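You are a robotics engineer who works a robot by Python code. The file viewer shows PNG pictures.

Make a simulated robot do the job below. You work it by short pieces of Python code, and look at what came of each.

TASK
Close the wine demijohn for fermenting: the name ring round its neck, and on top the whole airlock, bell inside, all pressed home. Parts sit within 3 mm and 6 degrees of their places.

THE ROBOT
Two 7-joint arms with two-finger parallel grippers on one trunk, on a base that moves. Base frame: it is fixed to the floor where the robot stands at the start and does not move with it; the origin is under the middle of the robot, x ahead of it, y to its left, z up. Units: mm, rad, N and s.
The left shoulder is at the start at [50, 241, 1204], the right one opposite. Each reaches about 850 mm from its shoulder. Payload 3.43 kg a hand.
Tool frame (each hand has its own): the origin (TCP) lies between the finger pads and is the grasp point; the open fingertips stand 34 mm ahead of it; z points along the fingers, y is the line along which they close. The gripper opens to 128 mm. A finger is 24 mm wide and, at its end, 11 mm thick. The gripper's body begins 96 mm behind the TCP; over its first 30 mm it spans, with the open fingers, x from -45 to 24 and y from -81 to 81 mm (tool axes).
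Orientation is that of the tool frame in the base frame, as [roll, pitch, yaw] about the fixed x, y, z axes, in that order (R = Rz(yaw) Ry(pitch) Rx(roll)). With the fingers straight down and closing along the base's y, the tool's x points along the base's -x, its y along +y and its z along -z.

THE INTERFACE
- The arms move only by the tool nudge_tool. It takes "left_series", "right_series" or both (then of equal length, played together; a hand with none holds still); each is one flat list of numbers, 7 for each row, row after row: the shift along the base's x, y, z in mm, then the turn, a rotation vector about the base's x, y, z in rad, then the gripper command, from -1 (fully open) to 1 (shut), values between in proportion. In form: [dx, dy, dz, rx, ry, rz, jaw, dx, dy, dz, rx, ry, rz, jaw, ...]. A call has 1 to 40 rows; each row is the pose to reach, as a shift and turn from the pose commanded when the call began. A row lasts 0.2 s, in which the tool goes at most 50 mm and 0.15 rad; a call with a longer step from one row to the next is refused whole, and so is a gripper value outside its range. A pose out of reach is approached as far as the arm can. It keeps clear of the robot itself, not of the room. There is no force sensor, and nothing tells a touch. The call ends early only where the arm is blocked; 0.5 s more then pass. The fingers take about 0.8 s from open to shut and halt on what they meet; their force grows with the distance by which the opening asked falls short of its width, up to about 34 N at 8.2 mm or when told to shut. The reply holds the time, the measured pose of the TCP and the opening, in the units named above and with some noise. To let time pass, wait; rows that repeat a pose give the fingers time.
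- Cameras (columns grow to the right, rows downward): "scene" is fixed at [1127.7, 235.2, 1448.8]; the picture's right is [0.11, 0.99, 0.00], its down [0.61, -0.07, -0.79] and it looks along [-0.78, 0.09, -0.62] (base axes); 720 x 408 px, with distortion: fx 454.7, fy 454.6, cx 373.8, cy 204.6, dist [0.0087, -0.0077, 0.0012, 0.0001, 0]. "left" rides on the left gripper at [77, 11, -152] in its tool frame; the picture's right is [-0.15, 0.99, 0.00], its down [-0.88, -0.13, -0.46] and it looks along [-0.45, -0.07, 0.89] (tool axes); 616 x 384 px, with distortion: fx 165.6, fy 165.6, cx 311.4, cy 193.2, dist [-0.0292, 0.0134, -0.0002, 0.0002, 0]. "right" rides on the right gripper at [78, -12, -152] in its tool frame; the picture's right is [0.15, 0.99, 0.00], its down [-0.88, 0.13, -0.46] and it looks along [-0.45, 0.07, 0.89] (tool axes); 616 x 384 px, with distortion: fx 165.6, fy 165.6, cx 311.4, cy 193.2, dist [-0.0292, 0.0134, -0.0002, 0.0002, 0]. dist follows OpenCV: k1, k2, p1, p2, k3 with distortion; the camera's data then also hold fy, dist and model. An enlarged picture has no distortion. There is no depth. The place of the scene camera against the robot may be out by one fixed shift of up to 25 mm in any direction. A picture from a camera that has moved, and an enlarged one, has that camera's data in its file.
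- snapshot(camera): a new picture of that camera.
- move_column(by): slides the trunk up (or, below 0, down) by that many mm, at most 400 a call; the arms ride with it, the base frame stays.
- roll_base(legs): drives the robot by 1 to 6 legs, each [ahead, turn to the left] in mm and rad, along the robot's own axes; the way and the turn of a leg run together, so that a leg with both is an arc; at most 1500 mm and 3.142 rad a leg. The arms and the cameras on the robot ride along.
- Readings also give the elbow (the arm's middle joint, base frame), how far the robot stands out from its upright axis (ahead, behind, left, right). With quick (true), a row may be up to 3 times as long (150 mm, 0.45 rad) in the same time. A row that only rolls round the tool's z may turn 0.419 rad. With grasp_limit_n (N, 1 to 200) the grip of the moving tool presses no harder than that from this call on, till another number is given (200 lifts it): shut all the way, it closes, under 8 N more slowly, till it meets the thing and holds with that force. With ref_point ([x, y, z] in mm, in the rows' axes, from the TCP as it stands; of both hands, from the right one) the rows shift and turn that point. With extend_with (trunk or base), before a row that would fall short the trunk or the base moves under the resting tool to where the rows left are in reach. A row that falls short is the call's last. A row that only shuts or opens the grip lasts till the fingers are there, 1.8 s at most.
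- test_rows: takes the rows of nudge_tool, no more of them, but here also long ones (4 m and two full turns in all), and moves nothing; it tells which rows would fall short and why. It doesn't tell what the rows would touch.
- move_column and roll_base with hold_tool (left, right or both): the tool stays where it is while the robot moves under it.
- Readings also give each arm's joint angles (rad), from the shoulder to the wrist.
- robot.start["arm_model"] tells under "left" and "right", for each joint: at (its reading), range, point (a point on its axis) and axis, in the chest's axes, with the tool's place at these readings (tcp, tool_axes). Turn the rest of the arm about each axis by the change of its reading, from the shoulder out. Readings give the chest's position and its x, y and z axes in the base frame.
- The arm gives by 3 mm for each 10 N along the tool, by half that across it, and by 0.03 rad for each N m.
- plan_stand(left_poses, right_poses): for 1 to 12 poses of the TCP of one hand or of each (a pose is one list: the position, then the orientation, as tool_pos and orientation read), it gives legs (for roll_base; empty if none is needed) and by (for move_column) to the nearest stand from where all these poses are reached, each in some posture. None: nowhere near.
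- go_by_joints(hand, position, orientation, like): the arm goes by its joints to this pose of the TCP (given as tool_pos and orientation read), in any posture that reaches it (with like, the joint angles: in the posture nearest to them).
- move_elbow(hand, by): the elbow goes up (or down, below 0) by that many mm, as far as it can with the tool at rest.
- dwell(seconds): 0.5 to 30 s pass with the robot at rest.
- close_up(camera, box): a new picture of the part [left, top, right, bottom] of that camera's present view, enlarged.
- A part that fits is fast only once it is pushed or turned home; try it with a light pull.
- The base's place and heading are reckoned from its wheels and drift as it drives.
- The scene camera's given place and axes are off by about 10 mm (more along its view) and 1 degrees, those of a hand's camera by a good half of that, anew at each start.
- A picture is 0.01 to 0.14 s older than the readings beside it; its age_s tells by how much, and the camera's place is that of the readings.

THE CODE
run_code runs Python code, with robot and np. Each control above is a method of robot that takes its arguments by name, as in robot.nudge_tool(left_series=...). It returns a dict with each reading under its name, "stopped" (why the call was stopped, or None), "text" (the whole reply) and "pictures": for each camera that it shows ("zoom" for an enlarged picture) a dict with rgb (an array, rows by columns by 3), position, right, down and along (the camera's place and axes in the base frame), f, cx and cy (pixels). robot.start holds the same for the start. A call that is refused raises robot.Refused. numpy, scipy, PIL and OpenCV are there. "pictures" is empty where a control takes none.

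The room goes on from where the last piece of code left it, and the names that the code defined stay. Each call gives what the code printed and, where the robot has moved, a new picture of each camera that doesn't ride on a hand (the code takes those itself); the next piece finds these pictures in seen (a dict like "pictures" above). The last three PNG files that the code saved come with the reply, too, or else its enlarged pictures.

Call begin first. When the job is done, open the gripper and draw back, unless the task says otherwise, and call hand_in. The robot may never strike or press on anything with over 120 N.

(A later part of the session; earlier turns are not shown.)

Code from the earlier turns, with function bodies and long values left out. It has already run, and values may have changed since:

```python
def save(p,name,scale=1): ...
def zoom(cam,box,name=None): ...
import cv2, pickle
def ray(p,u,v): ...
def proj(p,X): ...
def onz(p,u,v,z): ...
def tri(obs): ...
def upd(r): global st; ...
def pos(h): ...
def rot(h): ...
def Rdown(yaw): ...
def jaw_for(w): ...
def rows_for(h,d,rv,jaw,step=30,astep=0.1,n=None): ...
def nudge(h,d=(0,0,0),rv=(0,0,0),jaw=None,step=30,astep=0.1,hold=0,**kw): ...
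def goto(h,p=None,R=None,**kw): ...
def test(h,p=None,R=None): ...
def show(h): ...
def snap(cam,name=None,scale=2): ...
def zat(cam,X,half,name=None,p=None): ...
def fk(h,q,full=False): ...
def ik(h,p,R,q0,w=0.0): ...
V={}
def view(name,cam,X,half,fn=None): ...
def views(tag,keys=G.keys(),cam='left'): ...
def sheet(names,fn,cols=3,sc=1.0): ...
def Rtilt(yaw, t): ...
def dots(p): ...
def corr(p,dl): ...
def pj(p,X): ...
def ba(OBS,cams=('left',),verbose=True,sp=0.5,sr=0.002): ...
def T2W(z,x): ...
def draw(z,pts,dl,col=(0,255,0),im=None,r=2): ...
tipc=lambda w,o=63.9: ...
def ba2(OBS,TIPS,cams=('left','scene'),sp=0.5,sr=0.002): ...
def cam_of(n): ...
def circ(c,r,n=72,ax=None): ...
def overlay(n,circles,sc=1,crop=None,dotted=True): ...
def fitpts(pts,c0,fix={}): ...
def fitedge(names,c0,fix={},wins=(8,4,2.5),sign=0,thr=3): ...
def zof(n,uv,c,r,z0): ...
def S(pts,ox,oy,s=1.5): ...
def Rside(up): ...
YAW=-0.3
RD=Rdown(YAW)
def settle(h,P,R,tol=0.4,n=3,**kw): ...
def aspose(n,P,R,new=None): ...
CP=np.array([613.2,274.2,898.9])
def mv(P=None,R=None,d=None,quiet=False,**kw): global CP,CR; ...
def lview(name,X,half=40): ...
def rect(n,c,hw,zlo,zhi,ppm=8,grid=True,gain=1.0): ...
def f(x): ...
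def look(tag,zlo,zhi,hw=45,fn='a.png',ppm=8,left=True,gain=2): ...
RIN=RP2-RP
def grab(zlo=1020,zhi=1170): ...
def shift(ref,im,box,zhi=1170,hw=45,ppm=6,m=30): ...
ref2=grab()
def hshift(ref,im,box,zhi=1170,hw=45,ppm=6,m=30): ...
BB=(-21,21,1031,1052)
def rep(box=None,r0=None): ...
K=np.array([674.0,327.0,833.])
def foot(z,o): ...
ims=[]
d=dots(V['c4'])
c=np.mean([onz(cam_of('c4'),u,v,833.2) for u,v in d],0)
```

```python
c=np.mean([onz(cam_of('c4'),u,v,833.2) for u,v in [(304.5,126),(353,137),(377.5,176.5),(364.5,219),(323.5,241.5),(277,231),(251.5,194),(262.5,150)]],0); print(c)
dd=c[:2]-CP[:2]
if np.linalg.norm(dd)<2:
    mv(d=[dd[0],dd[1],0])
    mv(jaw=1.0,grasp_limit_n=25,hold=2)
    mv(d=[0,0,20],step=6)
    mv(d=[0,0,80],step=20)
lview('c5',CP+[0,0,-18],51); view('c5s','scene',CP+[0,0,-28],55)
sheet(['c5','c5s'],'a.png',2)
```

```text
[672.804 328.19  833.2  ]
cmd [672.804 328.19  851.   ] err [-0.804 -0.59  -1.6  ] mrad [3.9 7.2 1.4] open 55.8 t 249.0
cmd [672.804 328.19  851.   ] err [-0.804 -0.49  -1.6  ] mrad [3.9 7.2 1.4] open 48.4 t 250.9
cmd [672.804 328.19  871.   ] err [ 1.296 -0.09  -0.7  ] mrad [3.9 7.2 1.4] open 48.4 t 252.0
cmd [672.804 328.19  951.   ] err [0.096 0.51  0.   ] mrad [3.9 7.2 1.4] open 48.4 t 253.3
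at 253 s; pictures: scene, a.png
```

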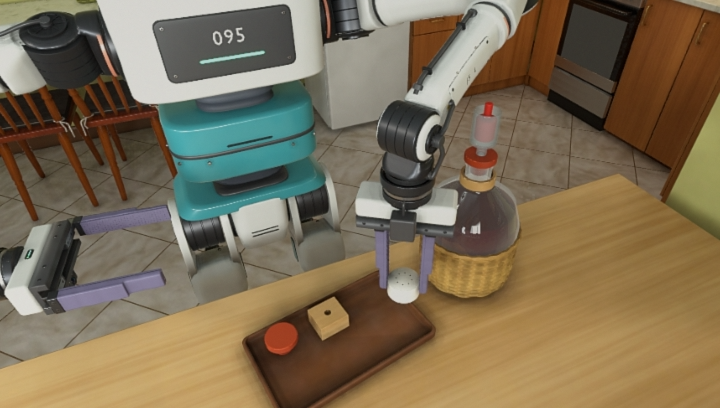

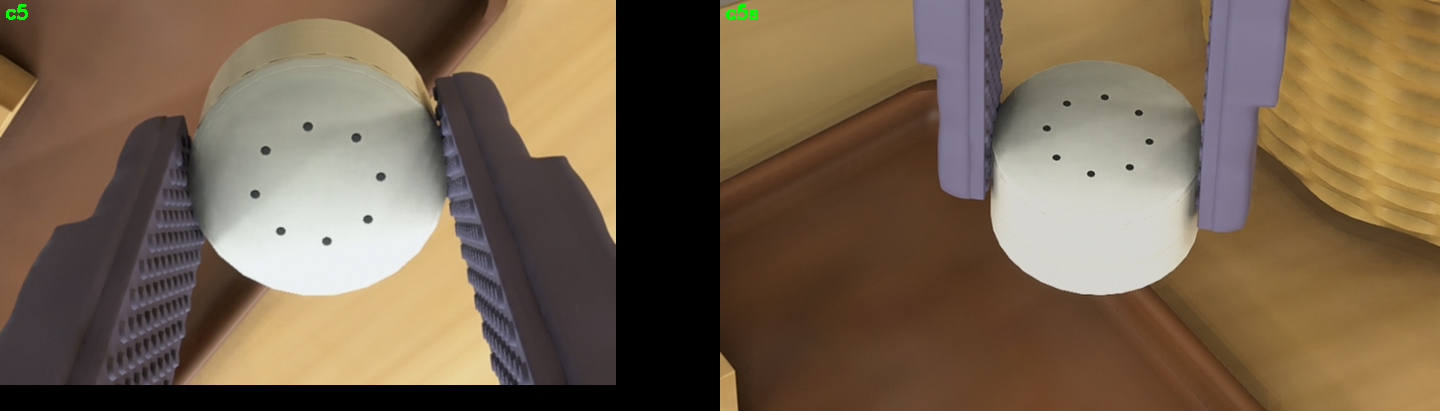

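```python
mv([CP[0],CP[1],1100],step=30)
mv([640,340,1215],step=30)
mv([544.0,470.0,1215],step=25)
mv([544.0,470.0,1198],step=6)
nudge('right',RIN+[0,0,55]); upd(robot.dwell(seconds=0.5)); show('right')
look('c6',1095,1195,38,'a.png',8,gain=3)
```

```text
cmd [ 672.804  328.19  1100.   ] err [-0.004 -1.19  -0.3  ] mrad [3.9 7.2 1.4] open 48.4 t 254.8
cmd [ 640.  340. 1215.] err [ 0.1 -2.3 -0.1] mrad [3.9 4.  3.4] open 48.4 t 256.3
cmd [ 544.  470. 1215.] err [-1.1 -0.8  1.4] mrad [5.2 4.7 1.4] open 48.4 t 258.3
cmd [ 544.  470. 1198.] err [-0.2 -0.6  1. ] mrad [3.3 5.3 1.4] open 48.4 t 259.3
right [ 596.   174.6 1043.3] [-0.934 -1.57  -0.463] open 128.3 q [1.131, 0.963, -1.669, 2.169, 0.447, 0.281, -2.512] elbow [620.5, -347.8, 1119.1] chest [263.4, 47.6, 1204.1]
c6r right of picture = [0.989 0.151]
c6s right of picture = [0.372 0.928]
at 262 s; pictures: scene, a.png
```

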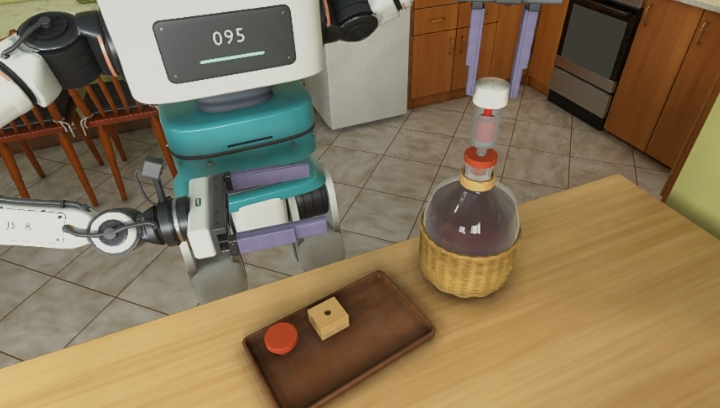

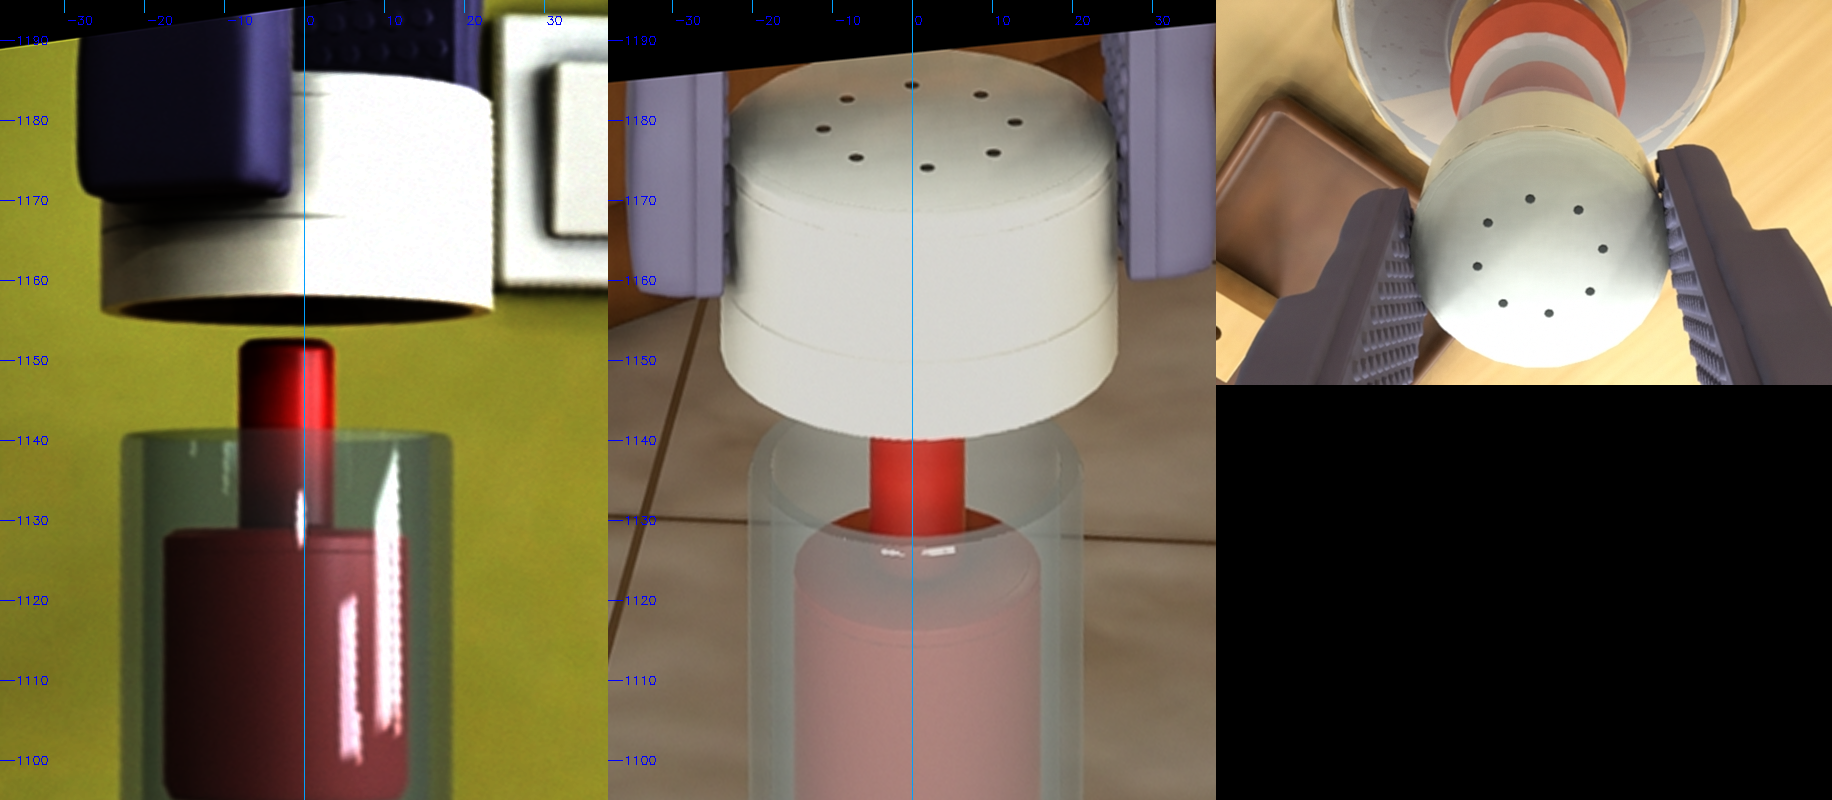

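```python
nudge('left',(0,0,0),(-0.001,0.003,0))
mv(d=[-1.2,0.1,-13.5],step=3)
look('c7',1105,1175,32,'a.png',10,left=False,gain=3)
```

```text
cmd [ 542.8  470.1 1184.5] err [-0.4 -0.3  0.7] mrad [3.3 5.3 1.4] open 48.4 t 263.6
c7r right of picture = [0.989 0.151]
c7s right of picture = [0.372 0.928]
at 264 s; pictures: scene, a.png
```

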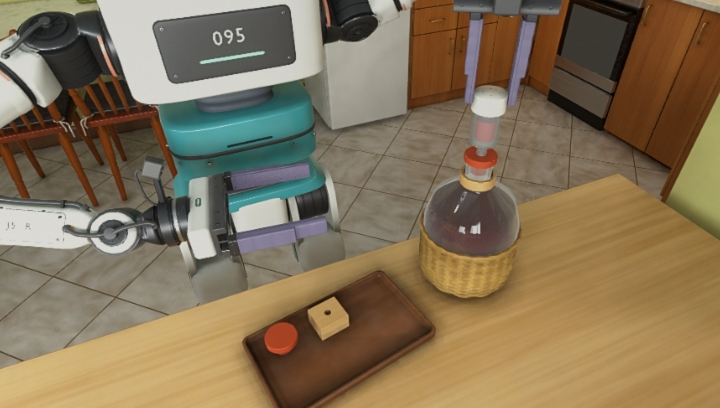

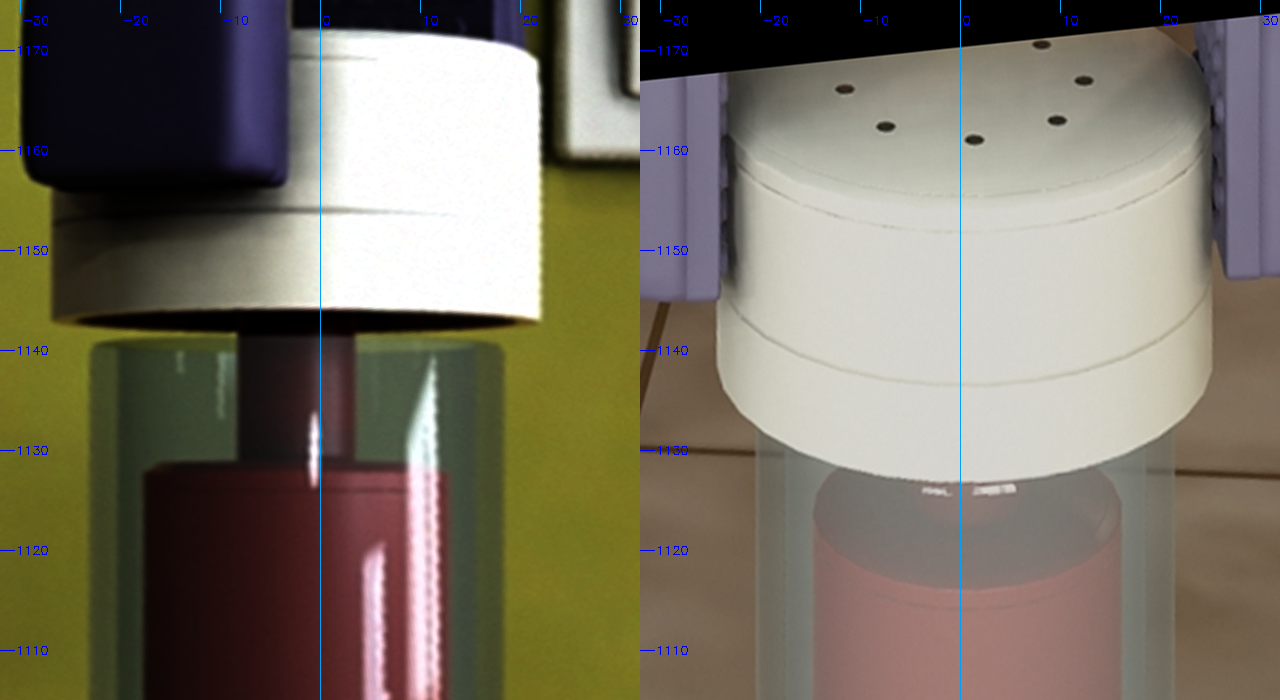

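```python
CAPBOX=(-16,16,1146,1164)
def rep2(r0):
    im=grab(); print('   bung up',shift(ref2,im,BB),'side',hshift(ref2,im,BB),'| bell up',shift(r0,im,(-13,13,1080,1090)),'side',hshift(r0,im,(-19,19,1085,1105))); return im
r1=grab()
for z_ in (1179,1175.5,1173.5,1171.5,1169):
    mv([CP[0],CP[1],z_],step=1.5,hold=1); im=rep2(r1)
look('c8',1040,1170,32,'a.png',7,left=False,gain=2)
```

```text
cmd [ 542.8  470.1 1179. ] err [ 0.1 -0.4 -0.6] mrad [3.3 5.3 1.4] open 48.4 t 264.8
   bung up 0.32 side 0.11 | bell up -0.0 side 0.0
cmd [ 542.8  470.1 1175.5] err [-0.2  0.1  0. ] mrad [3.3 5.3 1.4] open 48.4 t 265.7
   bung up 0.32 side 0.11 | bell up -0.0 side 0.0
cmd [ 542.8  470.1 1173.5] err [-0.6  0.   0.5] mrad [3.3 5.3 1.4] open 48.4 t 266.4
   bung up 0.32 side 0.11 | bell up -0.0 side -0.0
cmd [ 542.8  470.1 1171.5] err [-0.7 -0.2  2.3] mrad [4.6 2.8 1.4] open 48.4 t 267.1
   bung up 0.32 side 0.11 | bell up -0.01 side -0.04
cmd [ 542.8  470.1 1169. ] err [-0.7 -0.3  4.8] mrad [5.6 2.5 1.4] open 48.4 t 267.8
   bung up 0.32 side 0.1 | bell up -0.0 side -0.09
c8r right of picture = [0.989 0.15 ]
c8s right of picture = [0.372 0.928]
at 268 s; pictures: scene, a.png
```

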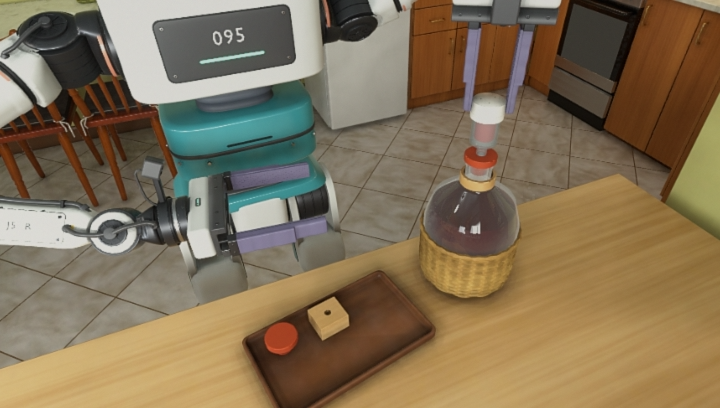

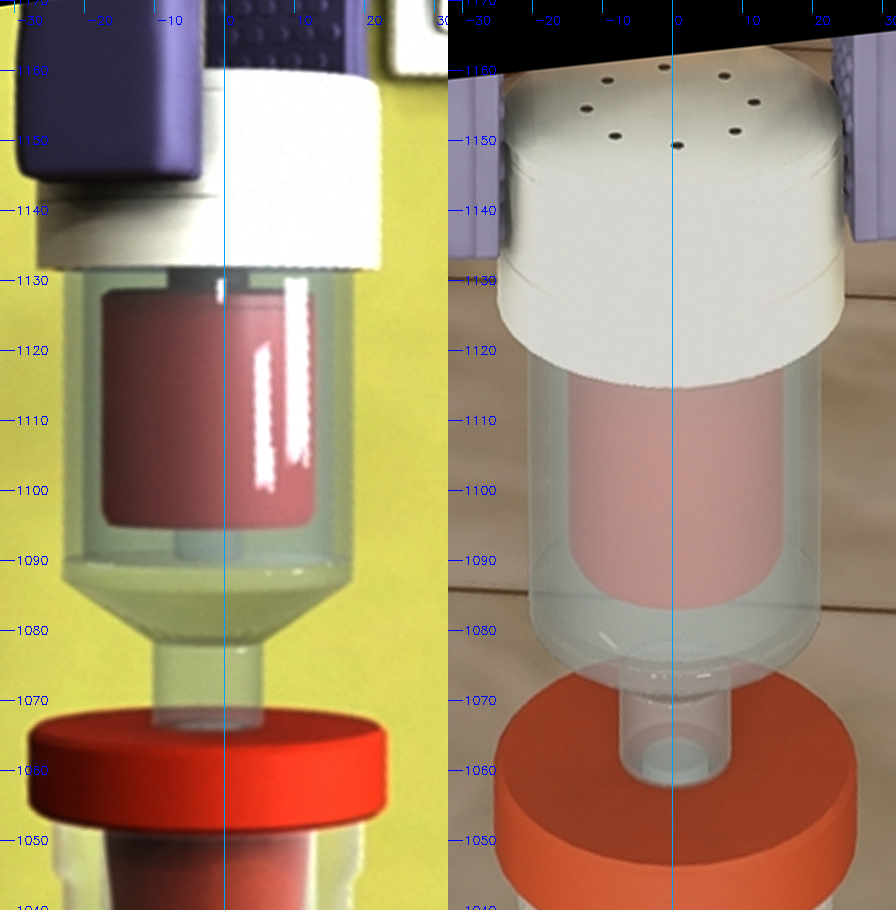

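```python
CAPB=(-20,20,1111,1124)
r2=grab()
def rep3():
    im=grab(); a=shift(r2,im,CAPB); b=shift(ref2,im,BB); c=shift(r2,im,(-12,12,1066,1078))
    print('   cap up',a,'side',hshift(r2,im,(-16,16,1146,1163)),'| body up',c,'| bung up',b,'side',hshift(ref2,im,BB)); return a
for z_ in (1167,1165):
    mv([CP[0],CP[1],z_],step=1,hold=3); rep3()
for z_ in (1172,1173.5,1174.3,1175.0,1175.6):
    mv([CP[0],CP[1],z_],step=1.5,hold=2)
    if rep3()>0.6: break
look('c9',1040,1170,32,'a.png',7,left=False,gain=2)
```

```text
cmd [ 542.8  470.1 1167. ] err [-0.7 -0.3  6.8] mrad [5.  0.6 1.4] open 48.4 t 268.9
   cap up -0.04 side -0.02 | body up -0.02 | bung up 0.31 side 0.09
cmd [ 542.8  470.1 1165. ] err [-0.7 -0.5  8.7] mrad [ 5.6 -0.7  1.4] open 48.4 t 270.0
   cap up -0.18 side -0.14 | body up -0.13 | bung up 0.18 side 0.07
cmd [ 542.8  470.1 1172. ] err [-0.3  0.1  1.9] mrad [5.5 5.6 1.4] open 48.4 t 271.5
   cap up 0.0 side 0.44 | body up -0.15 | bung up 0.18 side 0.08
cmd [ 542.8  470.1 1173.5] err [-0.9  0.3  1. ] mrad [0.2 6.2 1.4] open 48.4 t 272.4
   cap up 1.09 side -1.52 | body up 0.88 | bung up 1.23 side -0.03
c9r right of picture = [0.989 0.151]
c9s right of picture = [0.372 0.928]
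at 272 s; pictures: scene, a.png
```

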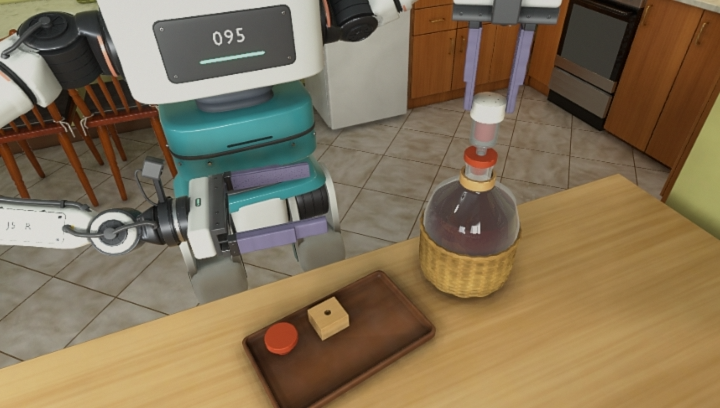

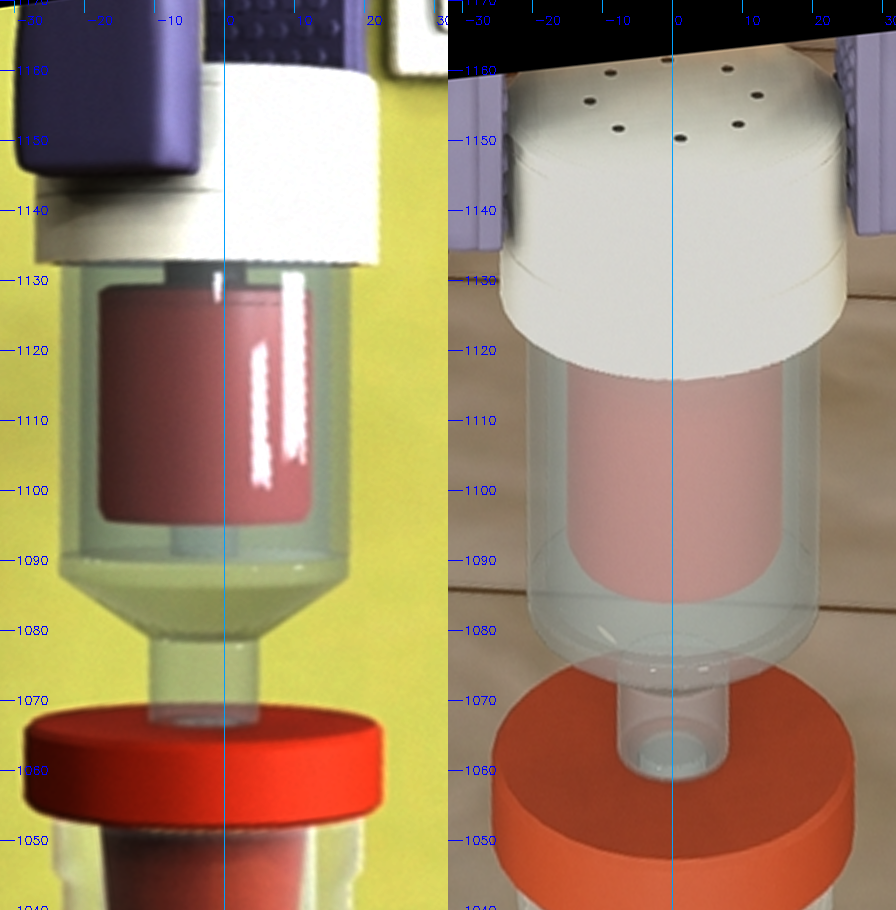

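```python
mv(d=[0.3,0,3],step=1.5,hold=2); rep3()
look('c10',1030,1170,32,'a.png',6,left=False,gain=2)
mv([543.2,470.1,1172],step=1.5,hold=1); rep3()
mv([543.2,470.1,1171],step=1.5,hold=1); rep3()
mv(jaw=jaw_for(72),hold=2); rep3()
look('c11',1030,1170,32,'b.png',6,left=False,gain=2)
RT=Rtilt(YAW,0.5); zt=RT.as_matrix()[:,2]
FL=np.array([544.3,470.2,1056.5]); PG=FL-20*zt; print(PG,zt)
print(test('left',PG-70*zt,RT)); print(test('left',PG,RT))
```

```text
cmd [ 543.1  470.1 1176.5] err [-0.9  0.5  0.9] mrad [0.2 6.2 1.4] open 48.4 t 273.5
   cap up 3.55 side -1.9 | body up 3.3 | bung up 3.65 side 0.06
c10r right of picture = [0.989 0.151]
c10s right of picture = [0.372 0.928]
cmd [ 543.2  470.1 1172. ] err [-0.2  0.4  2. ] mrad [6.2 4.4 3.4] open 48.4 t 274.6
   cap up -0.09 side 0.73 | body up -0.37 | bung up -0.08 side 0.17
cmd [ 543.2  470.1 1171. ] err [-0.3  0.3  3. ] mrad [6.2 4.4 3.4] open 48.4 t 275.1
   cap up -0.11 side 0.67 | body up -0.38 | bung up -0.08 side 0.17
cmd [ 543.2  470.1 1171. ] err [0.6 1.2 1.3] mrad [-5.4  4.8  2.4] open 72.2 t 276.3
   cap up -0.04 side 0.74 | body up -0.36 | bung up -0.08 side 0.17
c11r right of picture = [0.989 0.151]
c11s right of picture = [0.372 0.928]
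[ 535.14   473.034 1074.052] [ 0.458 -0.142 -0.878]
every row is in reach
every row is in reach
at 276 s; pictures: scene, a.png, b.png
```

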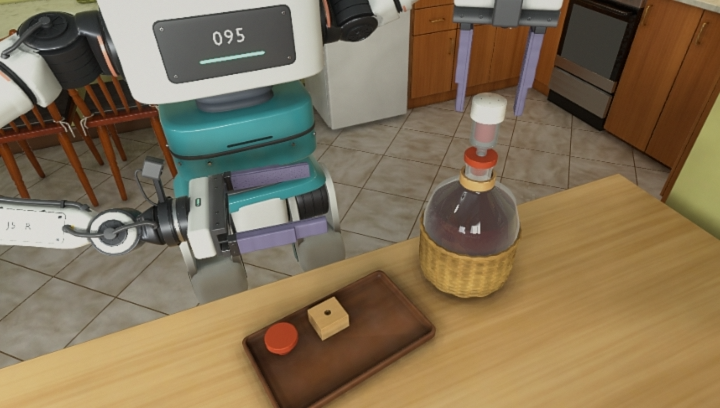

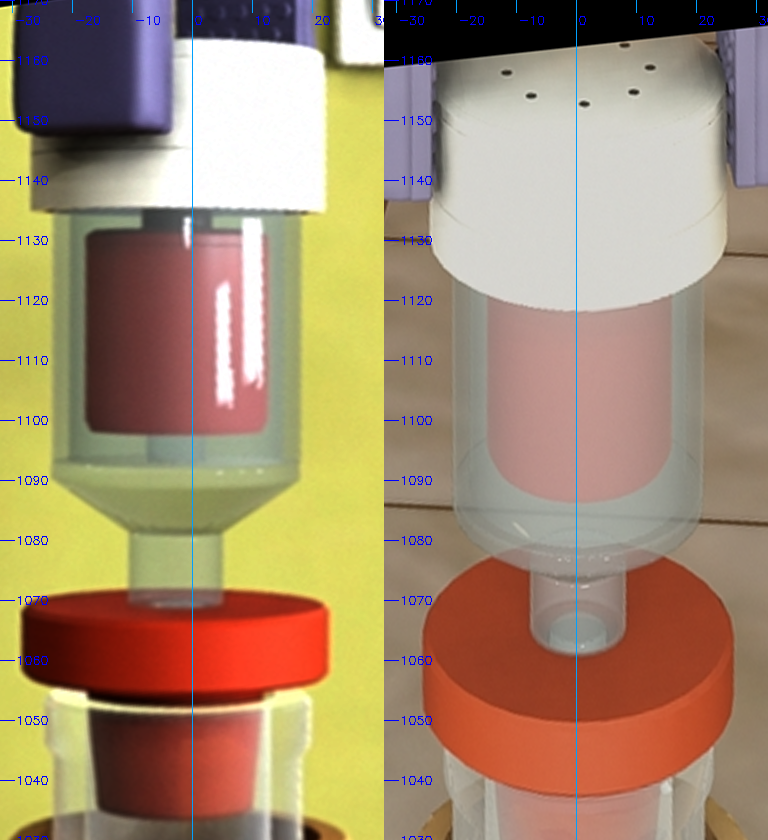

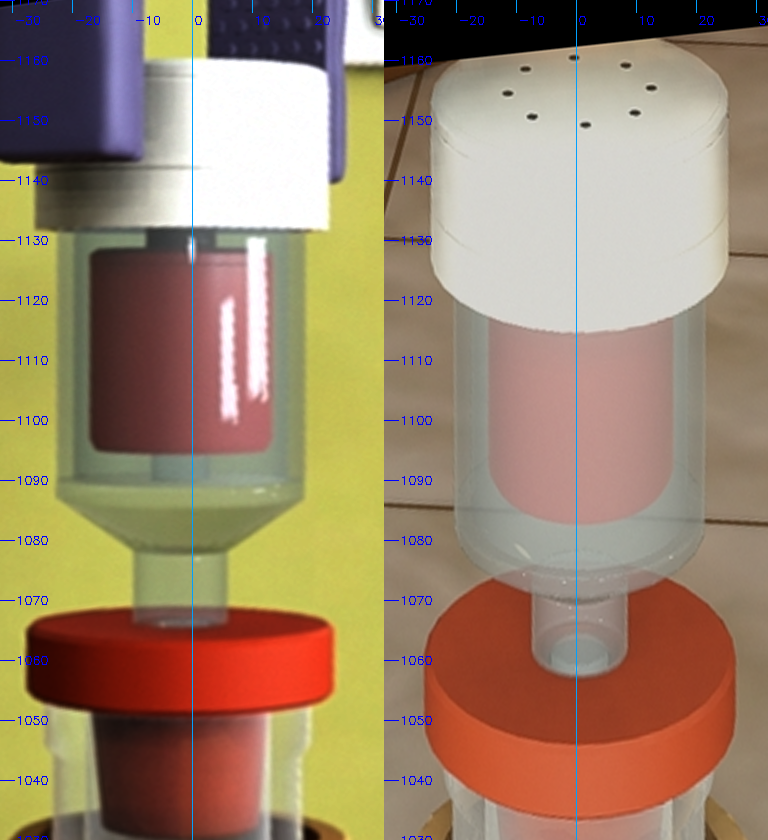

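```python
mv(d=[0,0,15],step=10)
mv(PG-70*zt,RT,step=12,astep=0.07); show('left')
mv(PG-20*zt,step=10)
look('d1',1020,1200,60,'a.png',4.5)
```

```text
cmd [ 543.2  470.1 1186. ] err [0.  0.  0.1] mrad [-5.4  4.8  2.4] open 72.2 t 277.2
cmd [ 503.079  482.951 1135.482] err [0.121 0.149 0.118] mrad [-1.6  2.6 -4.8] open 72.2 t 279.1
left [ 503.2  483.1 1135.6] [-3.139  0.498  2.838] open 72.2 q [2.484, 1.663, -1.892, 2.22, 1.871, -1.583, 0.042] elbow [146.9, 588.6, 1190.8] chest [262.8, 48.0, 1203.9]
cmd [ 525.979  475.867 1091.603] err [ 0.121 -1.467  0.497] mrad [-0.9  7.6 -7.3] open 72.2 t 280.7
d1r right of picture = [0.989 0.151]
d1s right of picture = [0.372 0.928]
at 281 s; pictures: scene, a.png
```

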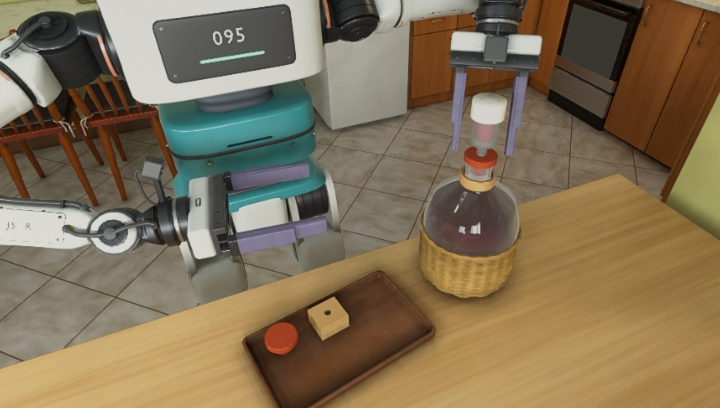

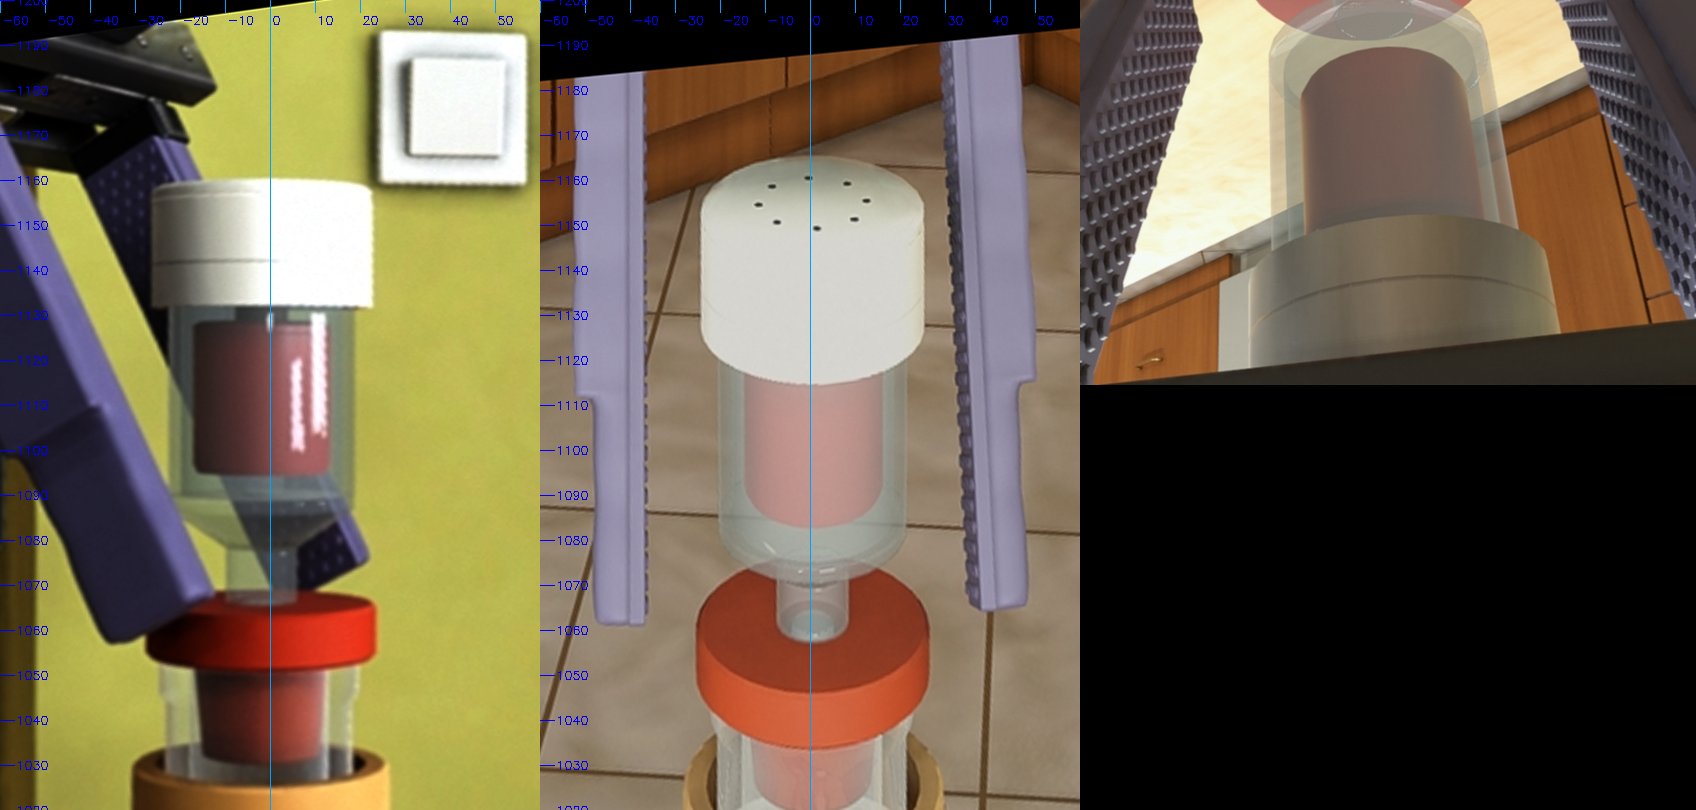

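```python
mv(PG-10*zt,step=4); rep3()
mv(PG-3*zt,step=3,jaw=jaw_for(60)); rep3()
lview('d2l',FL,45)
look('d2',1020,1210,70,'a.png',4.5,left=False)
c,e=fitedge(['d2l'],[544.3,470.2,1062,25],fix={2:1062,3:25},wins=(8,4)); print(c,e)
sheet([overlay('d2l',[c])],'b.png',1)
```

```text
cmd [ 530.56   474.45  1082.827] err [0.44  0.55  1.173] mrad [-0.9  7.6 -7.3] open 72.2 t 281.6
   cap up -0.04 side 0.76 | body up -0.36 | bung up -0.09 side 0.18
cmd [ 533.766  473.459 1076.684] err [ 0.434 -1.659  0.316] mrad [-0.9  7.6 -7.3] open 60.4 t 282.6
   cap up -0.04 side 0.76 | body up -0.37 | bung up -0.09 side 0.19
d2r right of picture = [0.989 0.151]
d2s right of picture = [0.372 0.928]
[ 542.546  470.707 1062.      25.   ] 0.58
at 283 s; pictures: scene, a.png, b.png
```

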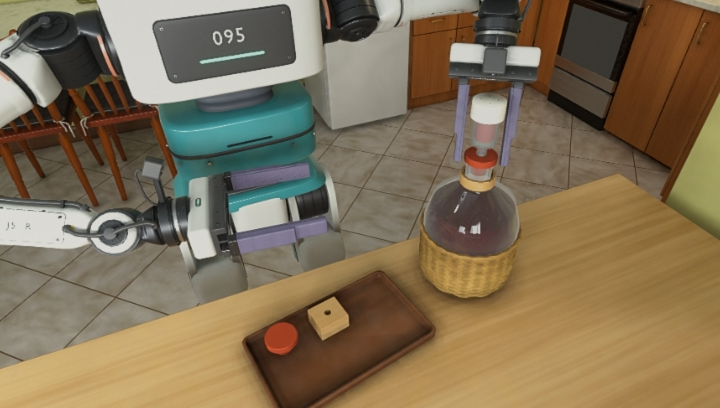

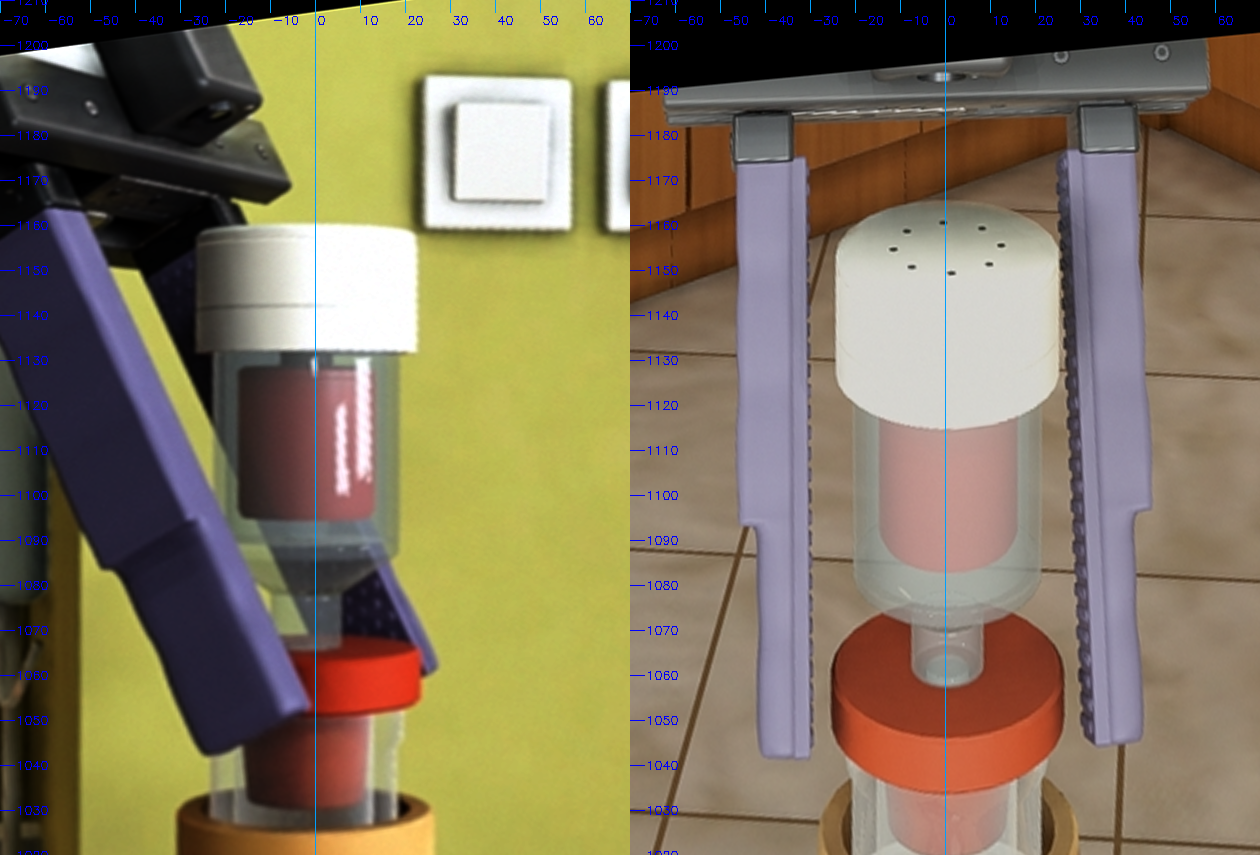

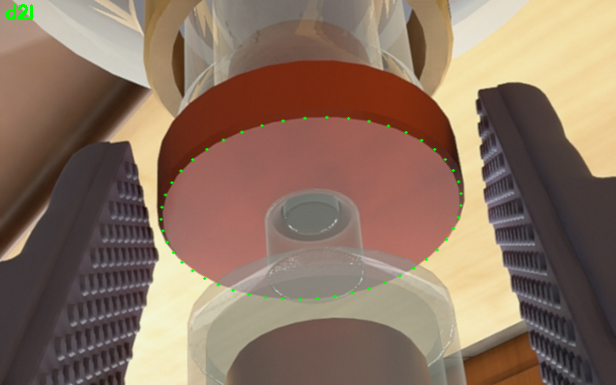

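```python
Z0=CP[2]
mv(jaw=1.0,grasp_limit_n=200,hold=2); rep3()
for dz in (-3,-7.5):
    mv([CP[0],CP[1],Z0+dz],step=1.5,hold=3); rep3()
for dz in (-1,0.5,1.3,2.0):
    mv([CP[0],CP[1],Z0+dz],step=1.5,hold=2)
    if rep3()>1.0: break
look('d3',1020,1180,45,'a.png',5,left=False)
```

```text
cmd [ 533.766  473.459 1076.684] err [ 0.534 -1.559  0.216] mrad [-0.9  7.6 -7.3] open 50.1 t 284.0
   cap up 0.02 side 0.89 | body up -0.31 | bung up -0.02 side 0.3
cmd [ 533.766  473.459 1073.684] err [-0.066 -1.759  3.216] mrad [-2.7  5.  -5.8] open 50.2 t 285.1
   cap up 0.35 side 0.7 | body up 0.01 | bung up 0.32 side 0.14
cmd [ 533.766  473.459 1069.184] err [-0.366 -1.659  8.216] mrad [-4.4 -0.7 -3.8] open 50.2 t 286.4
   cap up 0.33 side 0.66 | body up -0.0 | bung up 0.31 side 0.13
cmd [ 533.766  473.459 1075.684] err [-0.266 -1.659  1.716] mrad [-4.9  3.6 -2.7] open 50.2 t 287.9
   cap up 0.25 side 0.76 | body up -0.02 | bung up 0.29 side 0.14
cmd [ 533.766  473.459 1077.184] err [-0.266 -1.759  0.316] mrad [-1.8  4.8 -0.3] open 50.2 t 288.6
   cap up 0.24 side 0.74 | body up -0.02 | bung up 0.29 side 0.14
cmd [ 533.766  473.459 1077.984] err [-0.166 -1.759 -0.484] mrad [-2.9  7.2 -1.3] open 50.2 t 289.3
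   cap up 0.24 side 0.76 | body up -0.03 | bung up 0.29 side 0.14
cmd [ 533.766  473.459 1078.684] err [-0.166 -1.759 -1.184] mrad [-2.3  9.1 -3.3] open 50.2 t 290.0
   cap up 0.25 side 0.78 | body up -0.02 | bung up 0.29 side 0.15
d3r right of picture = [0.989 0.151]
d3s right of picture = [0.372 0.928]
at 290 s; pictures: scene, a.png
```

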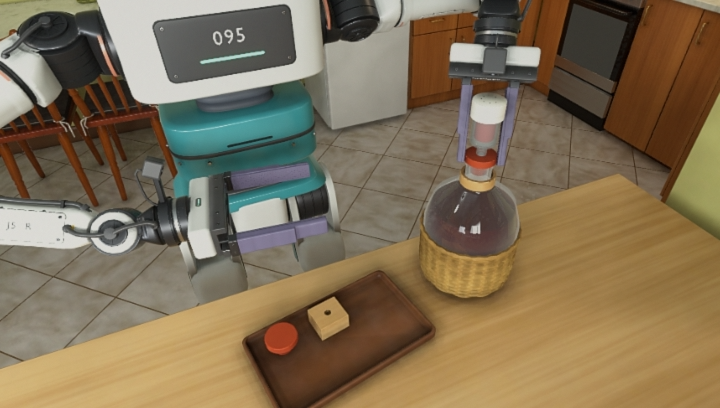

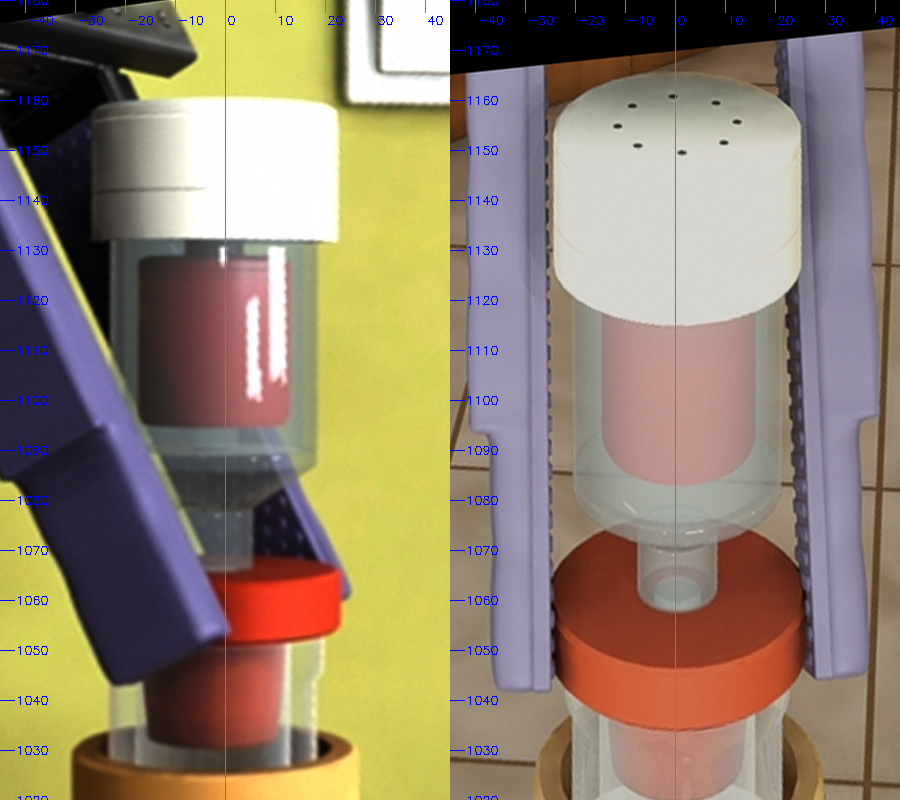

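```python
mv([CP[0],CP[1],Z0-0.5],step=1.5,hold=1)
mv(jaw=jaw_for(72),hold=2); rep3()
mv(PG-70*zt,step=10); 
mv([543.5,470.1,1195],RD,step=12,astep=0.07)
mv([543.5,470.1,1174],step=5,jaw=jaw_for(58)); rep3()
lview('e1l',[544.3,470.2,1155],51)
c,e=fitedge(['e1l'],[544.0,470.2,1154.5,24.6],fix={2:1154.5},wins=(10,4)); print(c,e)
look('e1',1110,1190,45,'a.png',8,left=False)
sheet([overlay('e1l',[c])],'b.png',1)
```

```text
cmd [ 533.766  473.459 1076.184] err [-0.166 -1.759  1.316] mrad [ 0.4  6.1 -4.4] open 50.2 t 290.7
cmd [ 533.766  473.459 1076.184] err [-1.266 -0.159  0.116] mrad [ 0.4  6.1 -4.4] open 72.1 t 291.9
   cap up 0.31 side 0.72 | body up 0.0 | bung up 0.31 side 0.12
cmd [ 503.079  482.951 1135.482] err [-0.979 -0.251  0.918] mrad [ 0.4  6.1 -4.4] open 72.1 t 293.7
cmd [ 543.5  470.1 1195. ] err [1.  1.1 0.2] mrad [-1.6  6.8 -3.6] open 72.1 t 295.8
cmd [ 543.5  470.1 1174. ] err [0.6 0.2 0.4] mrad [-1.6  6.8 -3.6] open 58.0 t 297.0
   cap up 0.31 side 0.72 | body up 0.0 | bung up 0.32 side 0.11
[ 543.303  470.669 1154.5     24.538] 0.46
e1r right of picture = [0.989 0.151]
e1s right of picture = [0.372 0.928]
at 297 s; pictures: scene, a.png, b.png
```

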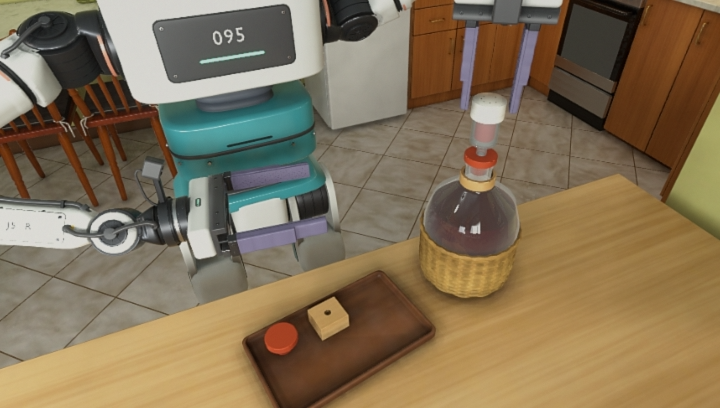

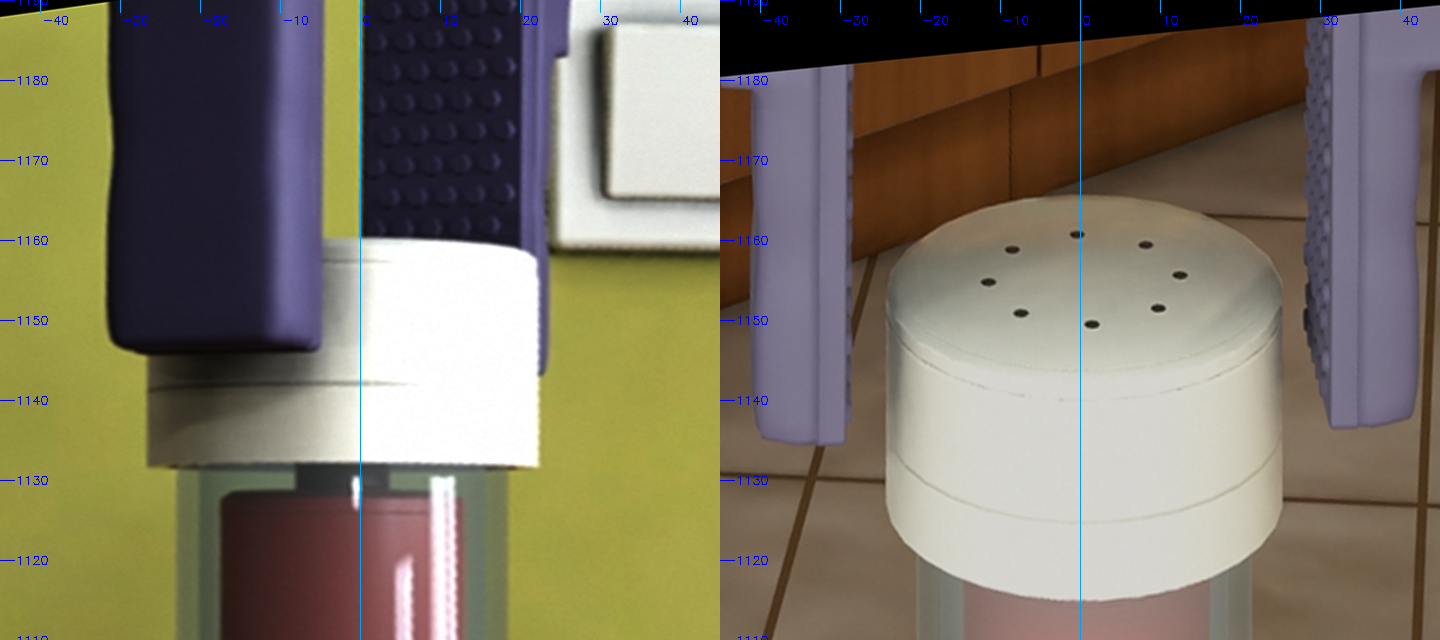

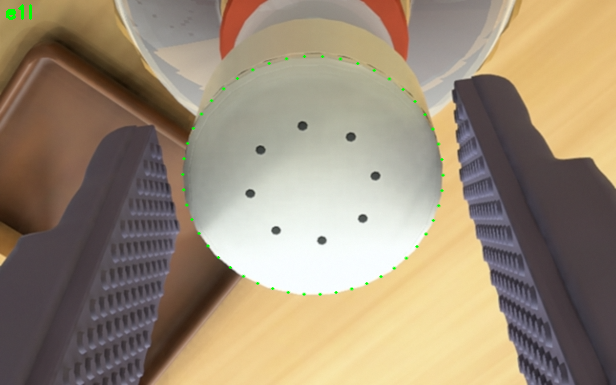

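```python
mv(d=[0,0,1]); mv(d=[0.12,0.4,-1.5],hold=1); mv(d=[0,0,0.7],hold=1)
Z1=CP[2]
mv(jaw=1.0,grasp_limit_n=7,hold=2); rep3()
for dz in (0.8,1.4,1.9):
    mv([CP[0],CP[1],Z1+dz],step=1,hold=2)
    if rep3()>0.9: break
look('e2',1030,1180,40,'a.png',5,left=False)
```

```text
cmd [ 543.5  470.1 1175. ] err [-0.3  0.8 -0.2] mrad [-1.6  6.8 -3.6] open 58.0 t 297.5
cmd [ 543.62  470.5  1173.5 ] err [ 0.88 -1.5  -0.1 ] mrad [-1.6  6.8 -3.6] open 58.0 t 298.0
cmd [ 543.62  470.5  1174.2 ] err [-0.12 -1.6   0.6 ] mrad [-1.6  6.8 -3.6] open 58.0 t 298.6
cmd [ 543.62  470.5  1174.2 ] err [-0.12 -1.7   0.9 ] mrad [-1.6  6.8 -3.6] open 48.9 t 300.8
   cap up 0.31 side 0.71 | body up 0.01 | bung up 0.32 side 0.11
cmd [ 543.62  470.5  1175.  ] err [-0.12 -1.7   0.1 ] mrad [-1.6  6.8 -3.6] open 48.9 t 301.5
   cap up 0.31 side 0.71 | body up 0.01 | bung up 0.32 side 0.11
cmd [ 543.62  470.5  1175.6 ] err [-0.02 -1.3  -0.5 ] mrad [-8.   6.7 -2.6] open 48.9 t 302.2
   cap up 0.36 side 0.97 | body up 0.03 | bung up 0.33 side 0.13
cmd [ 543.62  470.5  1176.1 ] err [ 0.38  0.   -1.9 ] mrad [-2.9  6.1 -4.6] open 48.9 t 302.9
   cap up 1.22 side -0.14 | body up 0.88 | bung up 1.19 side 0.4
e2r right of picture = [0.989 0.151]
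e2s right of picture = [0.372 0.928]
at 303 s; pictures: scene, a.png
```

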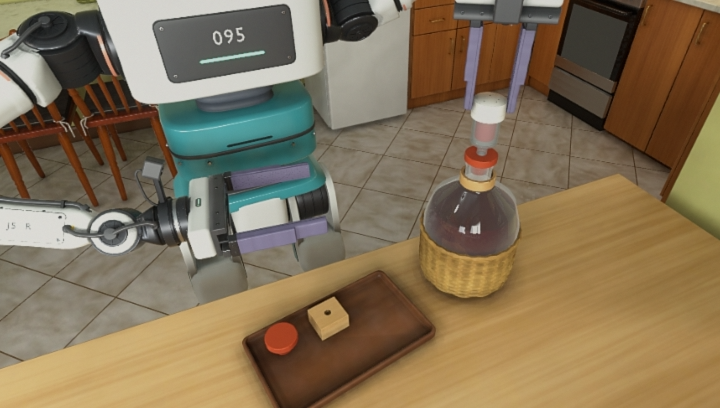

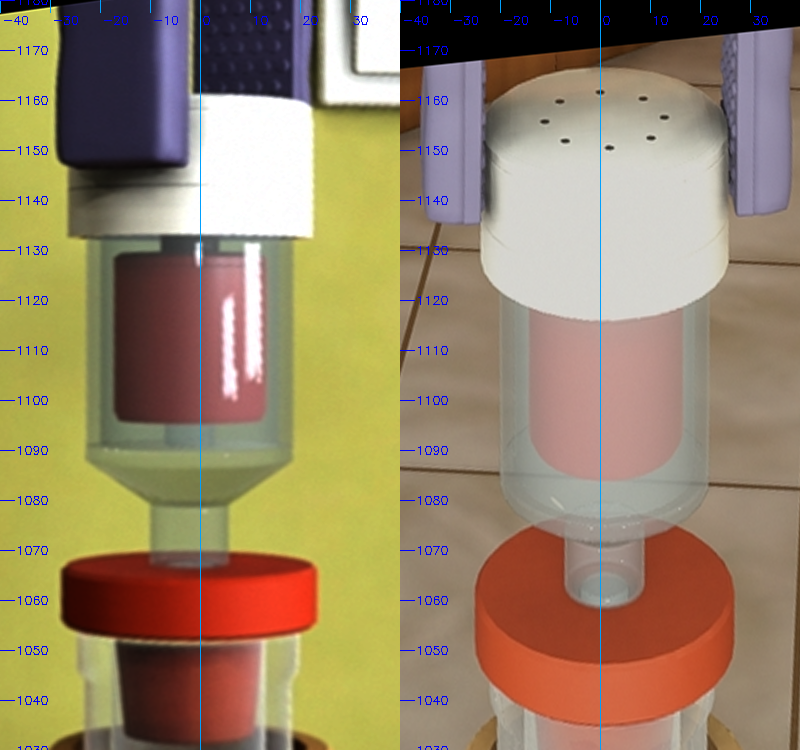

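```python
mv([CP[0],CP[1],Z1-1.5],step=1,hold=2); rep3()
mv(jaw=jaw_for(72),hold=2); rep3()
mv([543.5,470.1,1188],step=8)
mv(PG-70*zt,RT,step=12,astep=0.07)
mv(PG-20*zt,step=10)
mv(PG-3*zt,step=4,jaw=jaw_for(60)); rep3()
lview('d4l',FL,45)
c,e=fitedge(['d4l'],[542.6,470.7,1062,25],fix={2:1062,3:25},wins=(8,4)); off=(c[:2]-FL[:2])@np.array([0.296,0.955]); print(c,e,'off',off)
look('d4',1020,1190,55,'a.png',4.5,left=False)
```

```text
cmd [ 543.62  470.5  1172.7 ] err [0.18 0.1  1.7 ] mrad [-3.1  2.  -3.6] open 48.9 t 304.2
   cap up 0.43 side 0.81 | body up 0.02 | bung up 0.27 side 0.25
cmd [ 543.62  470.5  1172.7 ] err [ 0.08 -0.4   0.5 ] mrad [-3.1  2.  -3.6] open 71.7 t 305.4
   cap up 0.13 side 1.05 | body up -0.16 | bung up 0.13 side 0.3
cmd [ 543.5  470.1 1188. ] err [-3.3 -1.   0.1] mrad [-3.1  2.  -3.6] open 71.7 t 306.3
cmd [ 503.079  482.951 1135.482] err [-0.979 -0.951  1.218] mrad [ 0.4  6.1 -1.4] open 71.7 t 308.3
cmd [ 525.979  475.867 1091.603] err [ 0.021  0.133 -0.603] mrad [ 1.1 11.2 -3.8] open 71.7 t 309.8
cmd [ 533.766  473.459 1076.684] err [ 0.334 -0.059  0.416] mrad [ 1.3  5.9 -4.9] open 60.5 t 311.4
   cap up 0.13 side 1.06 | body up -0.17 | bung up 0.12 side 0.31
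[ 543.713  469.792 1062.      25.   ] 0.39 off -0.5631422177504813
d4r right of picture = [0.989 0.151]
d4s right of picture = [0.372 0.928]
at 311 s; pictures: scene, a.png
```

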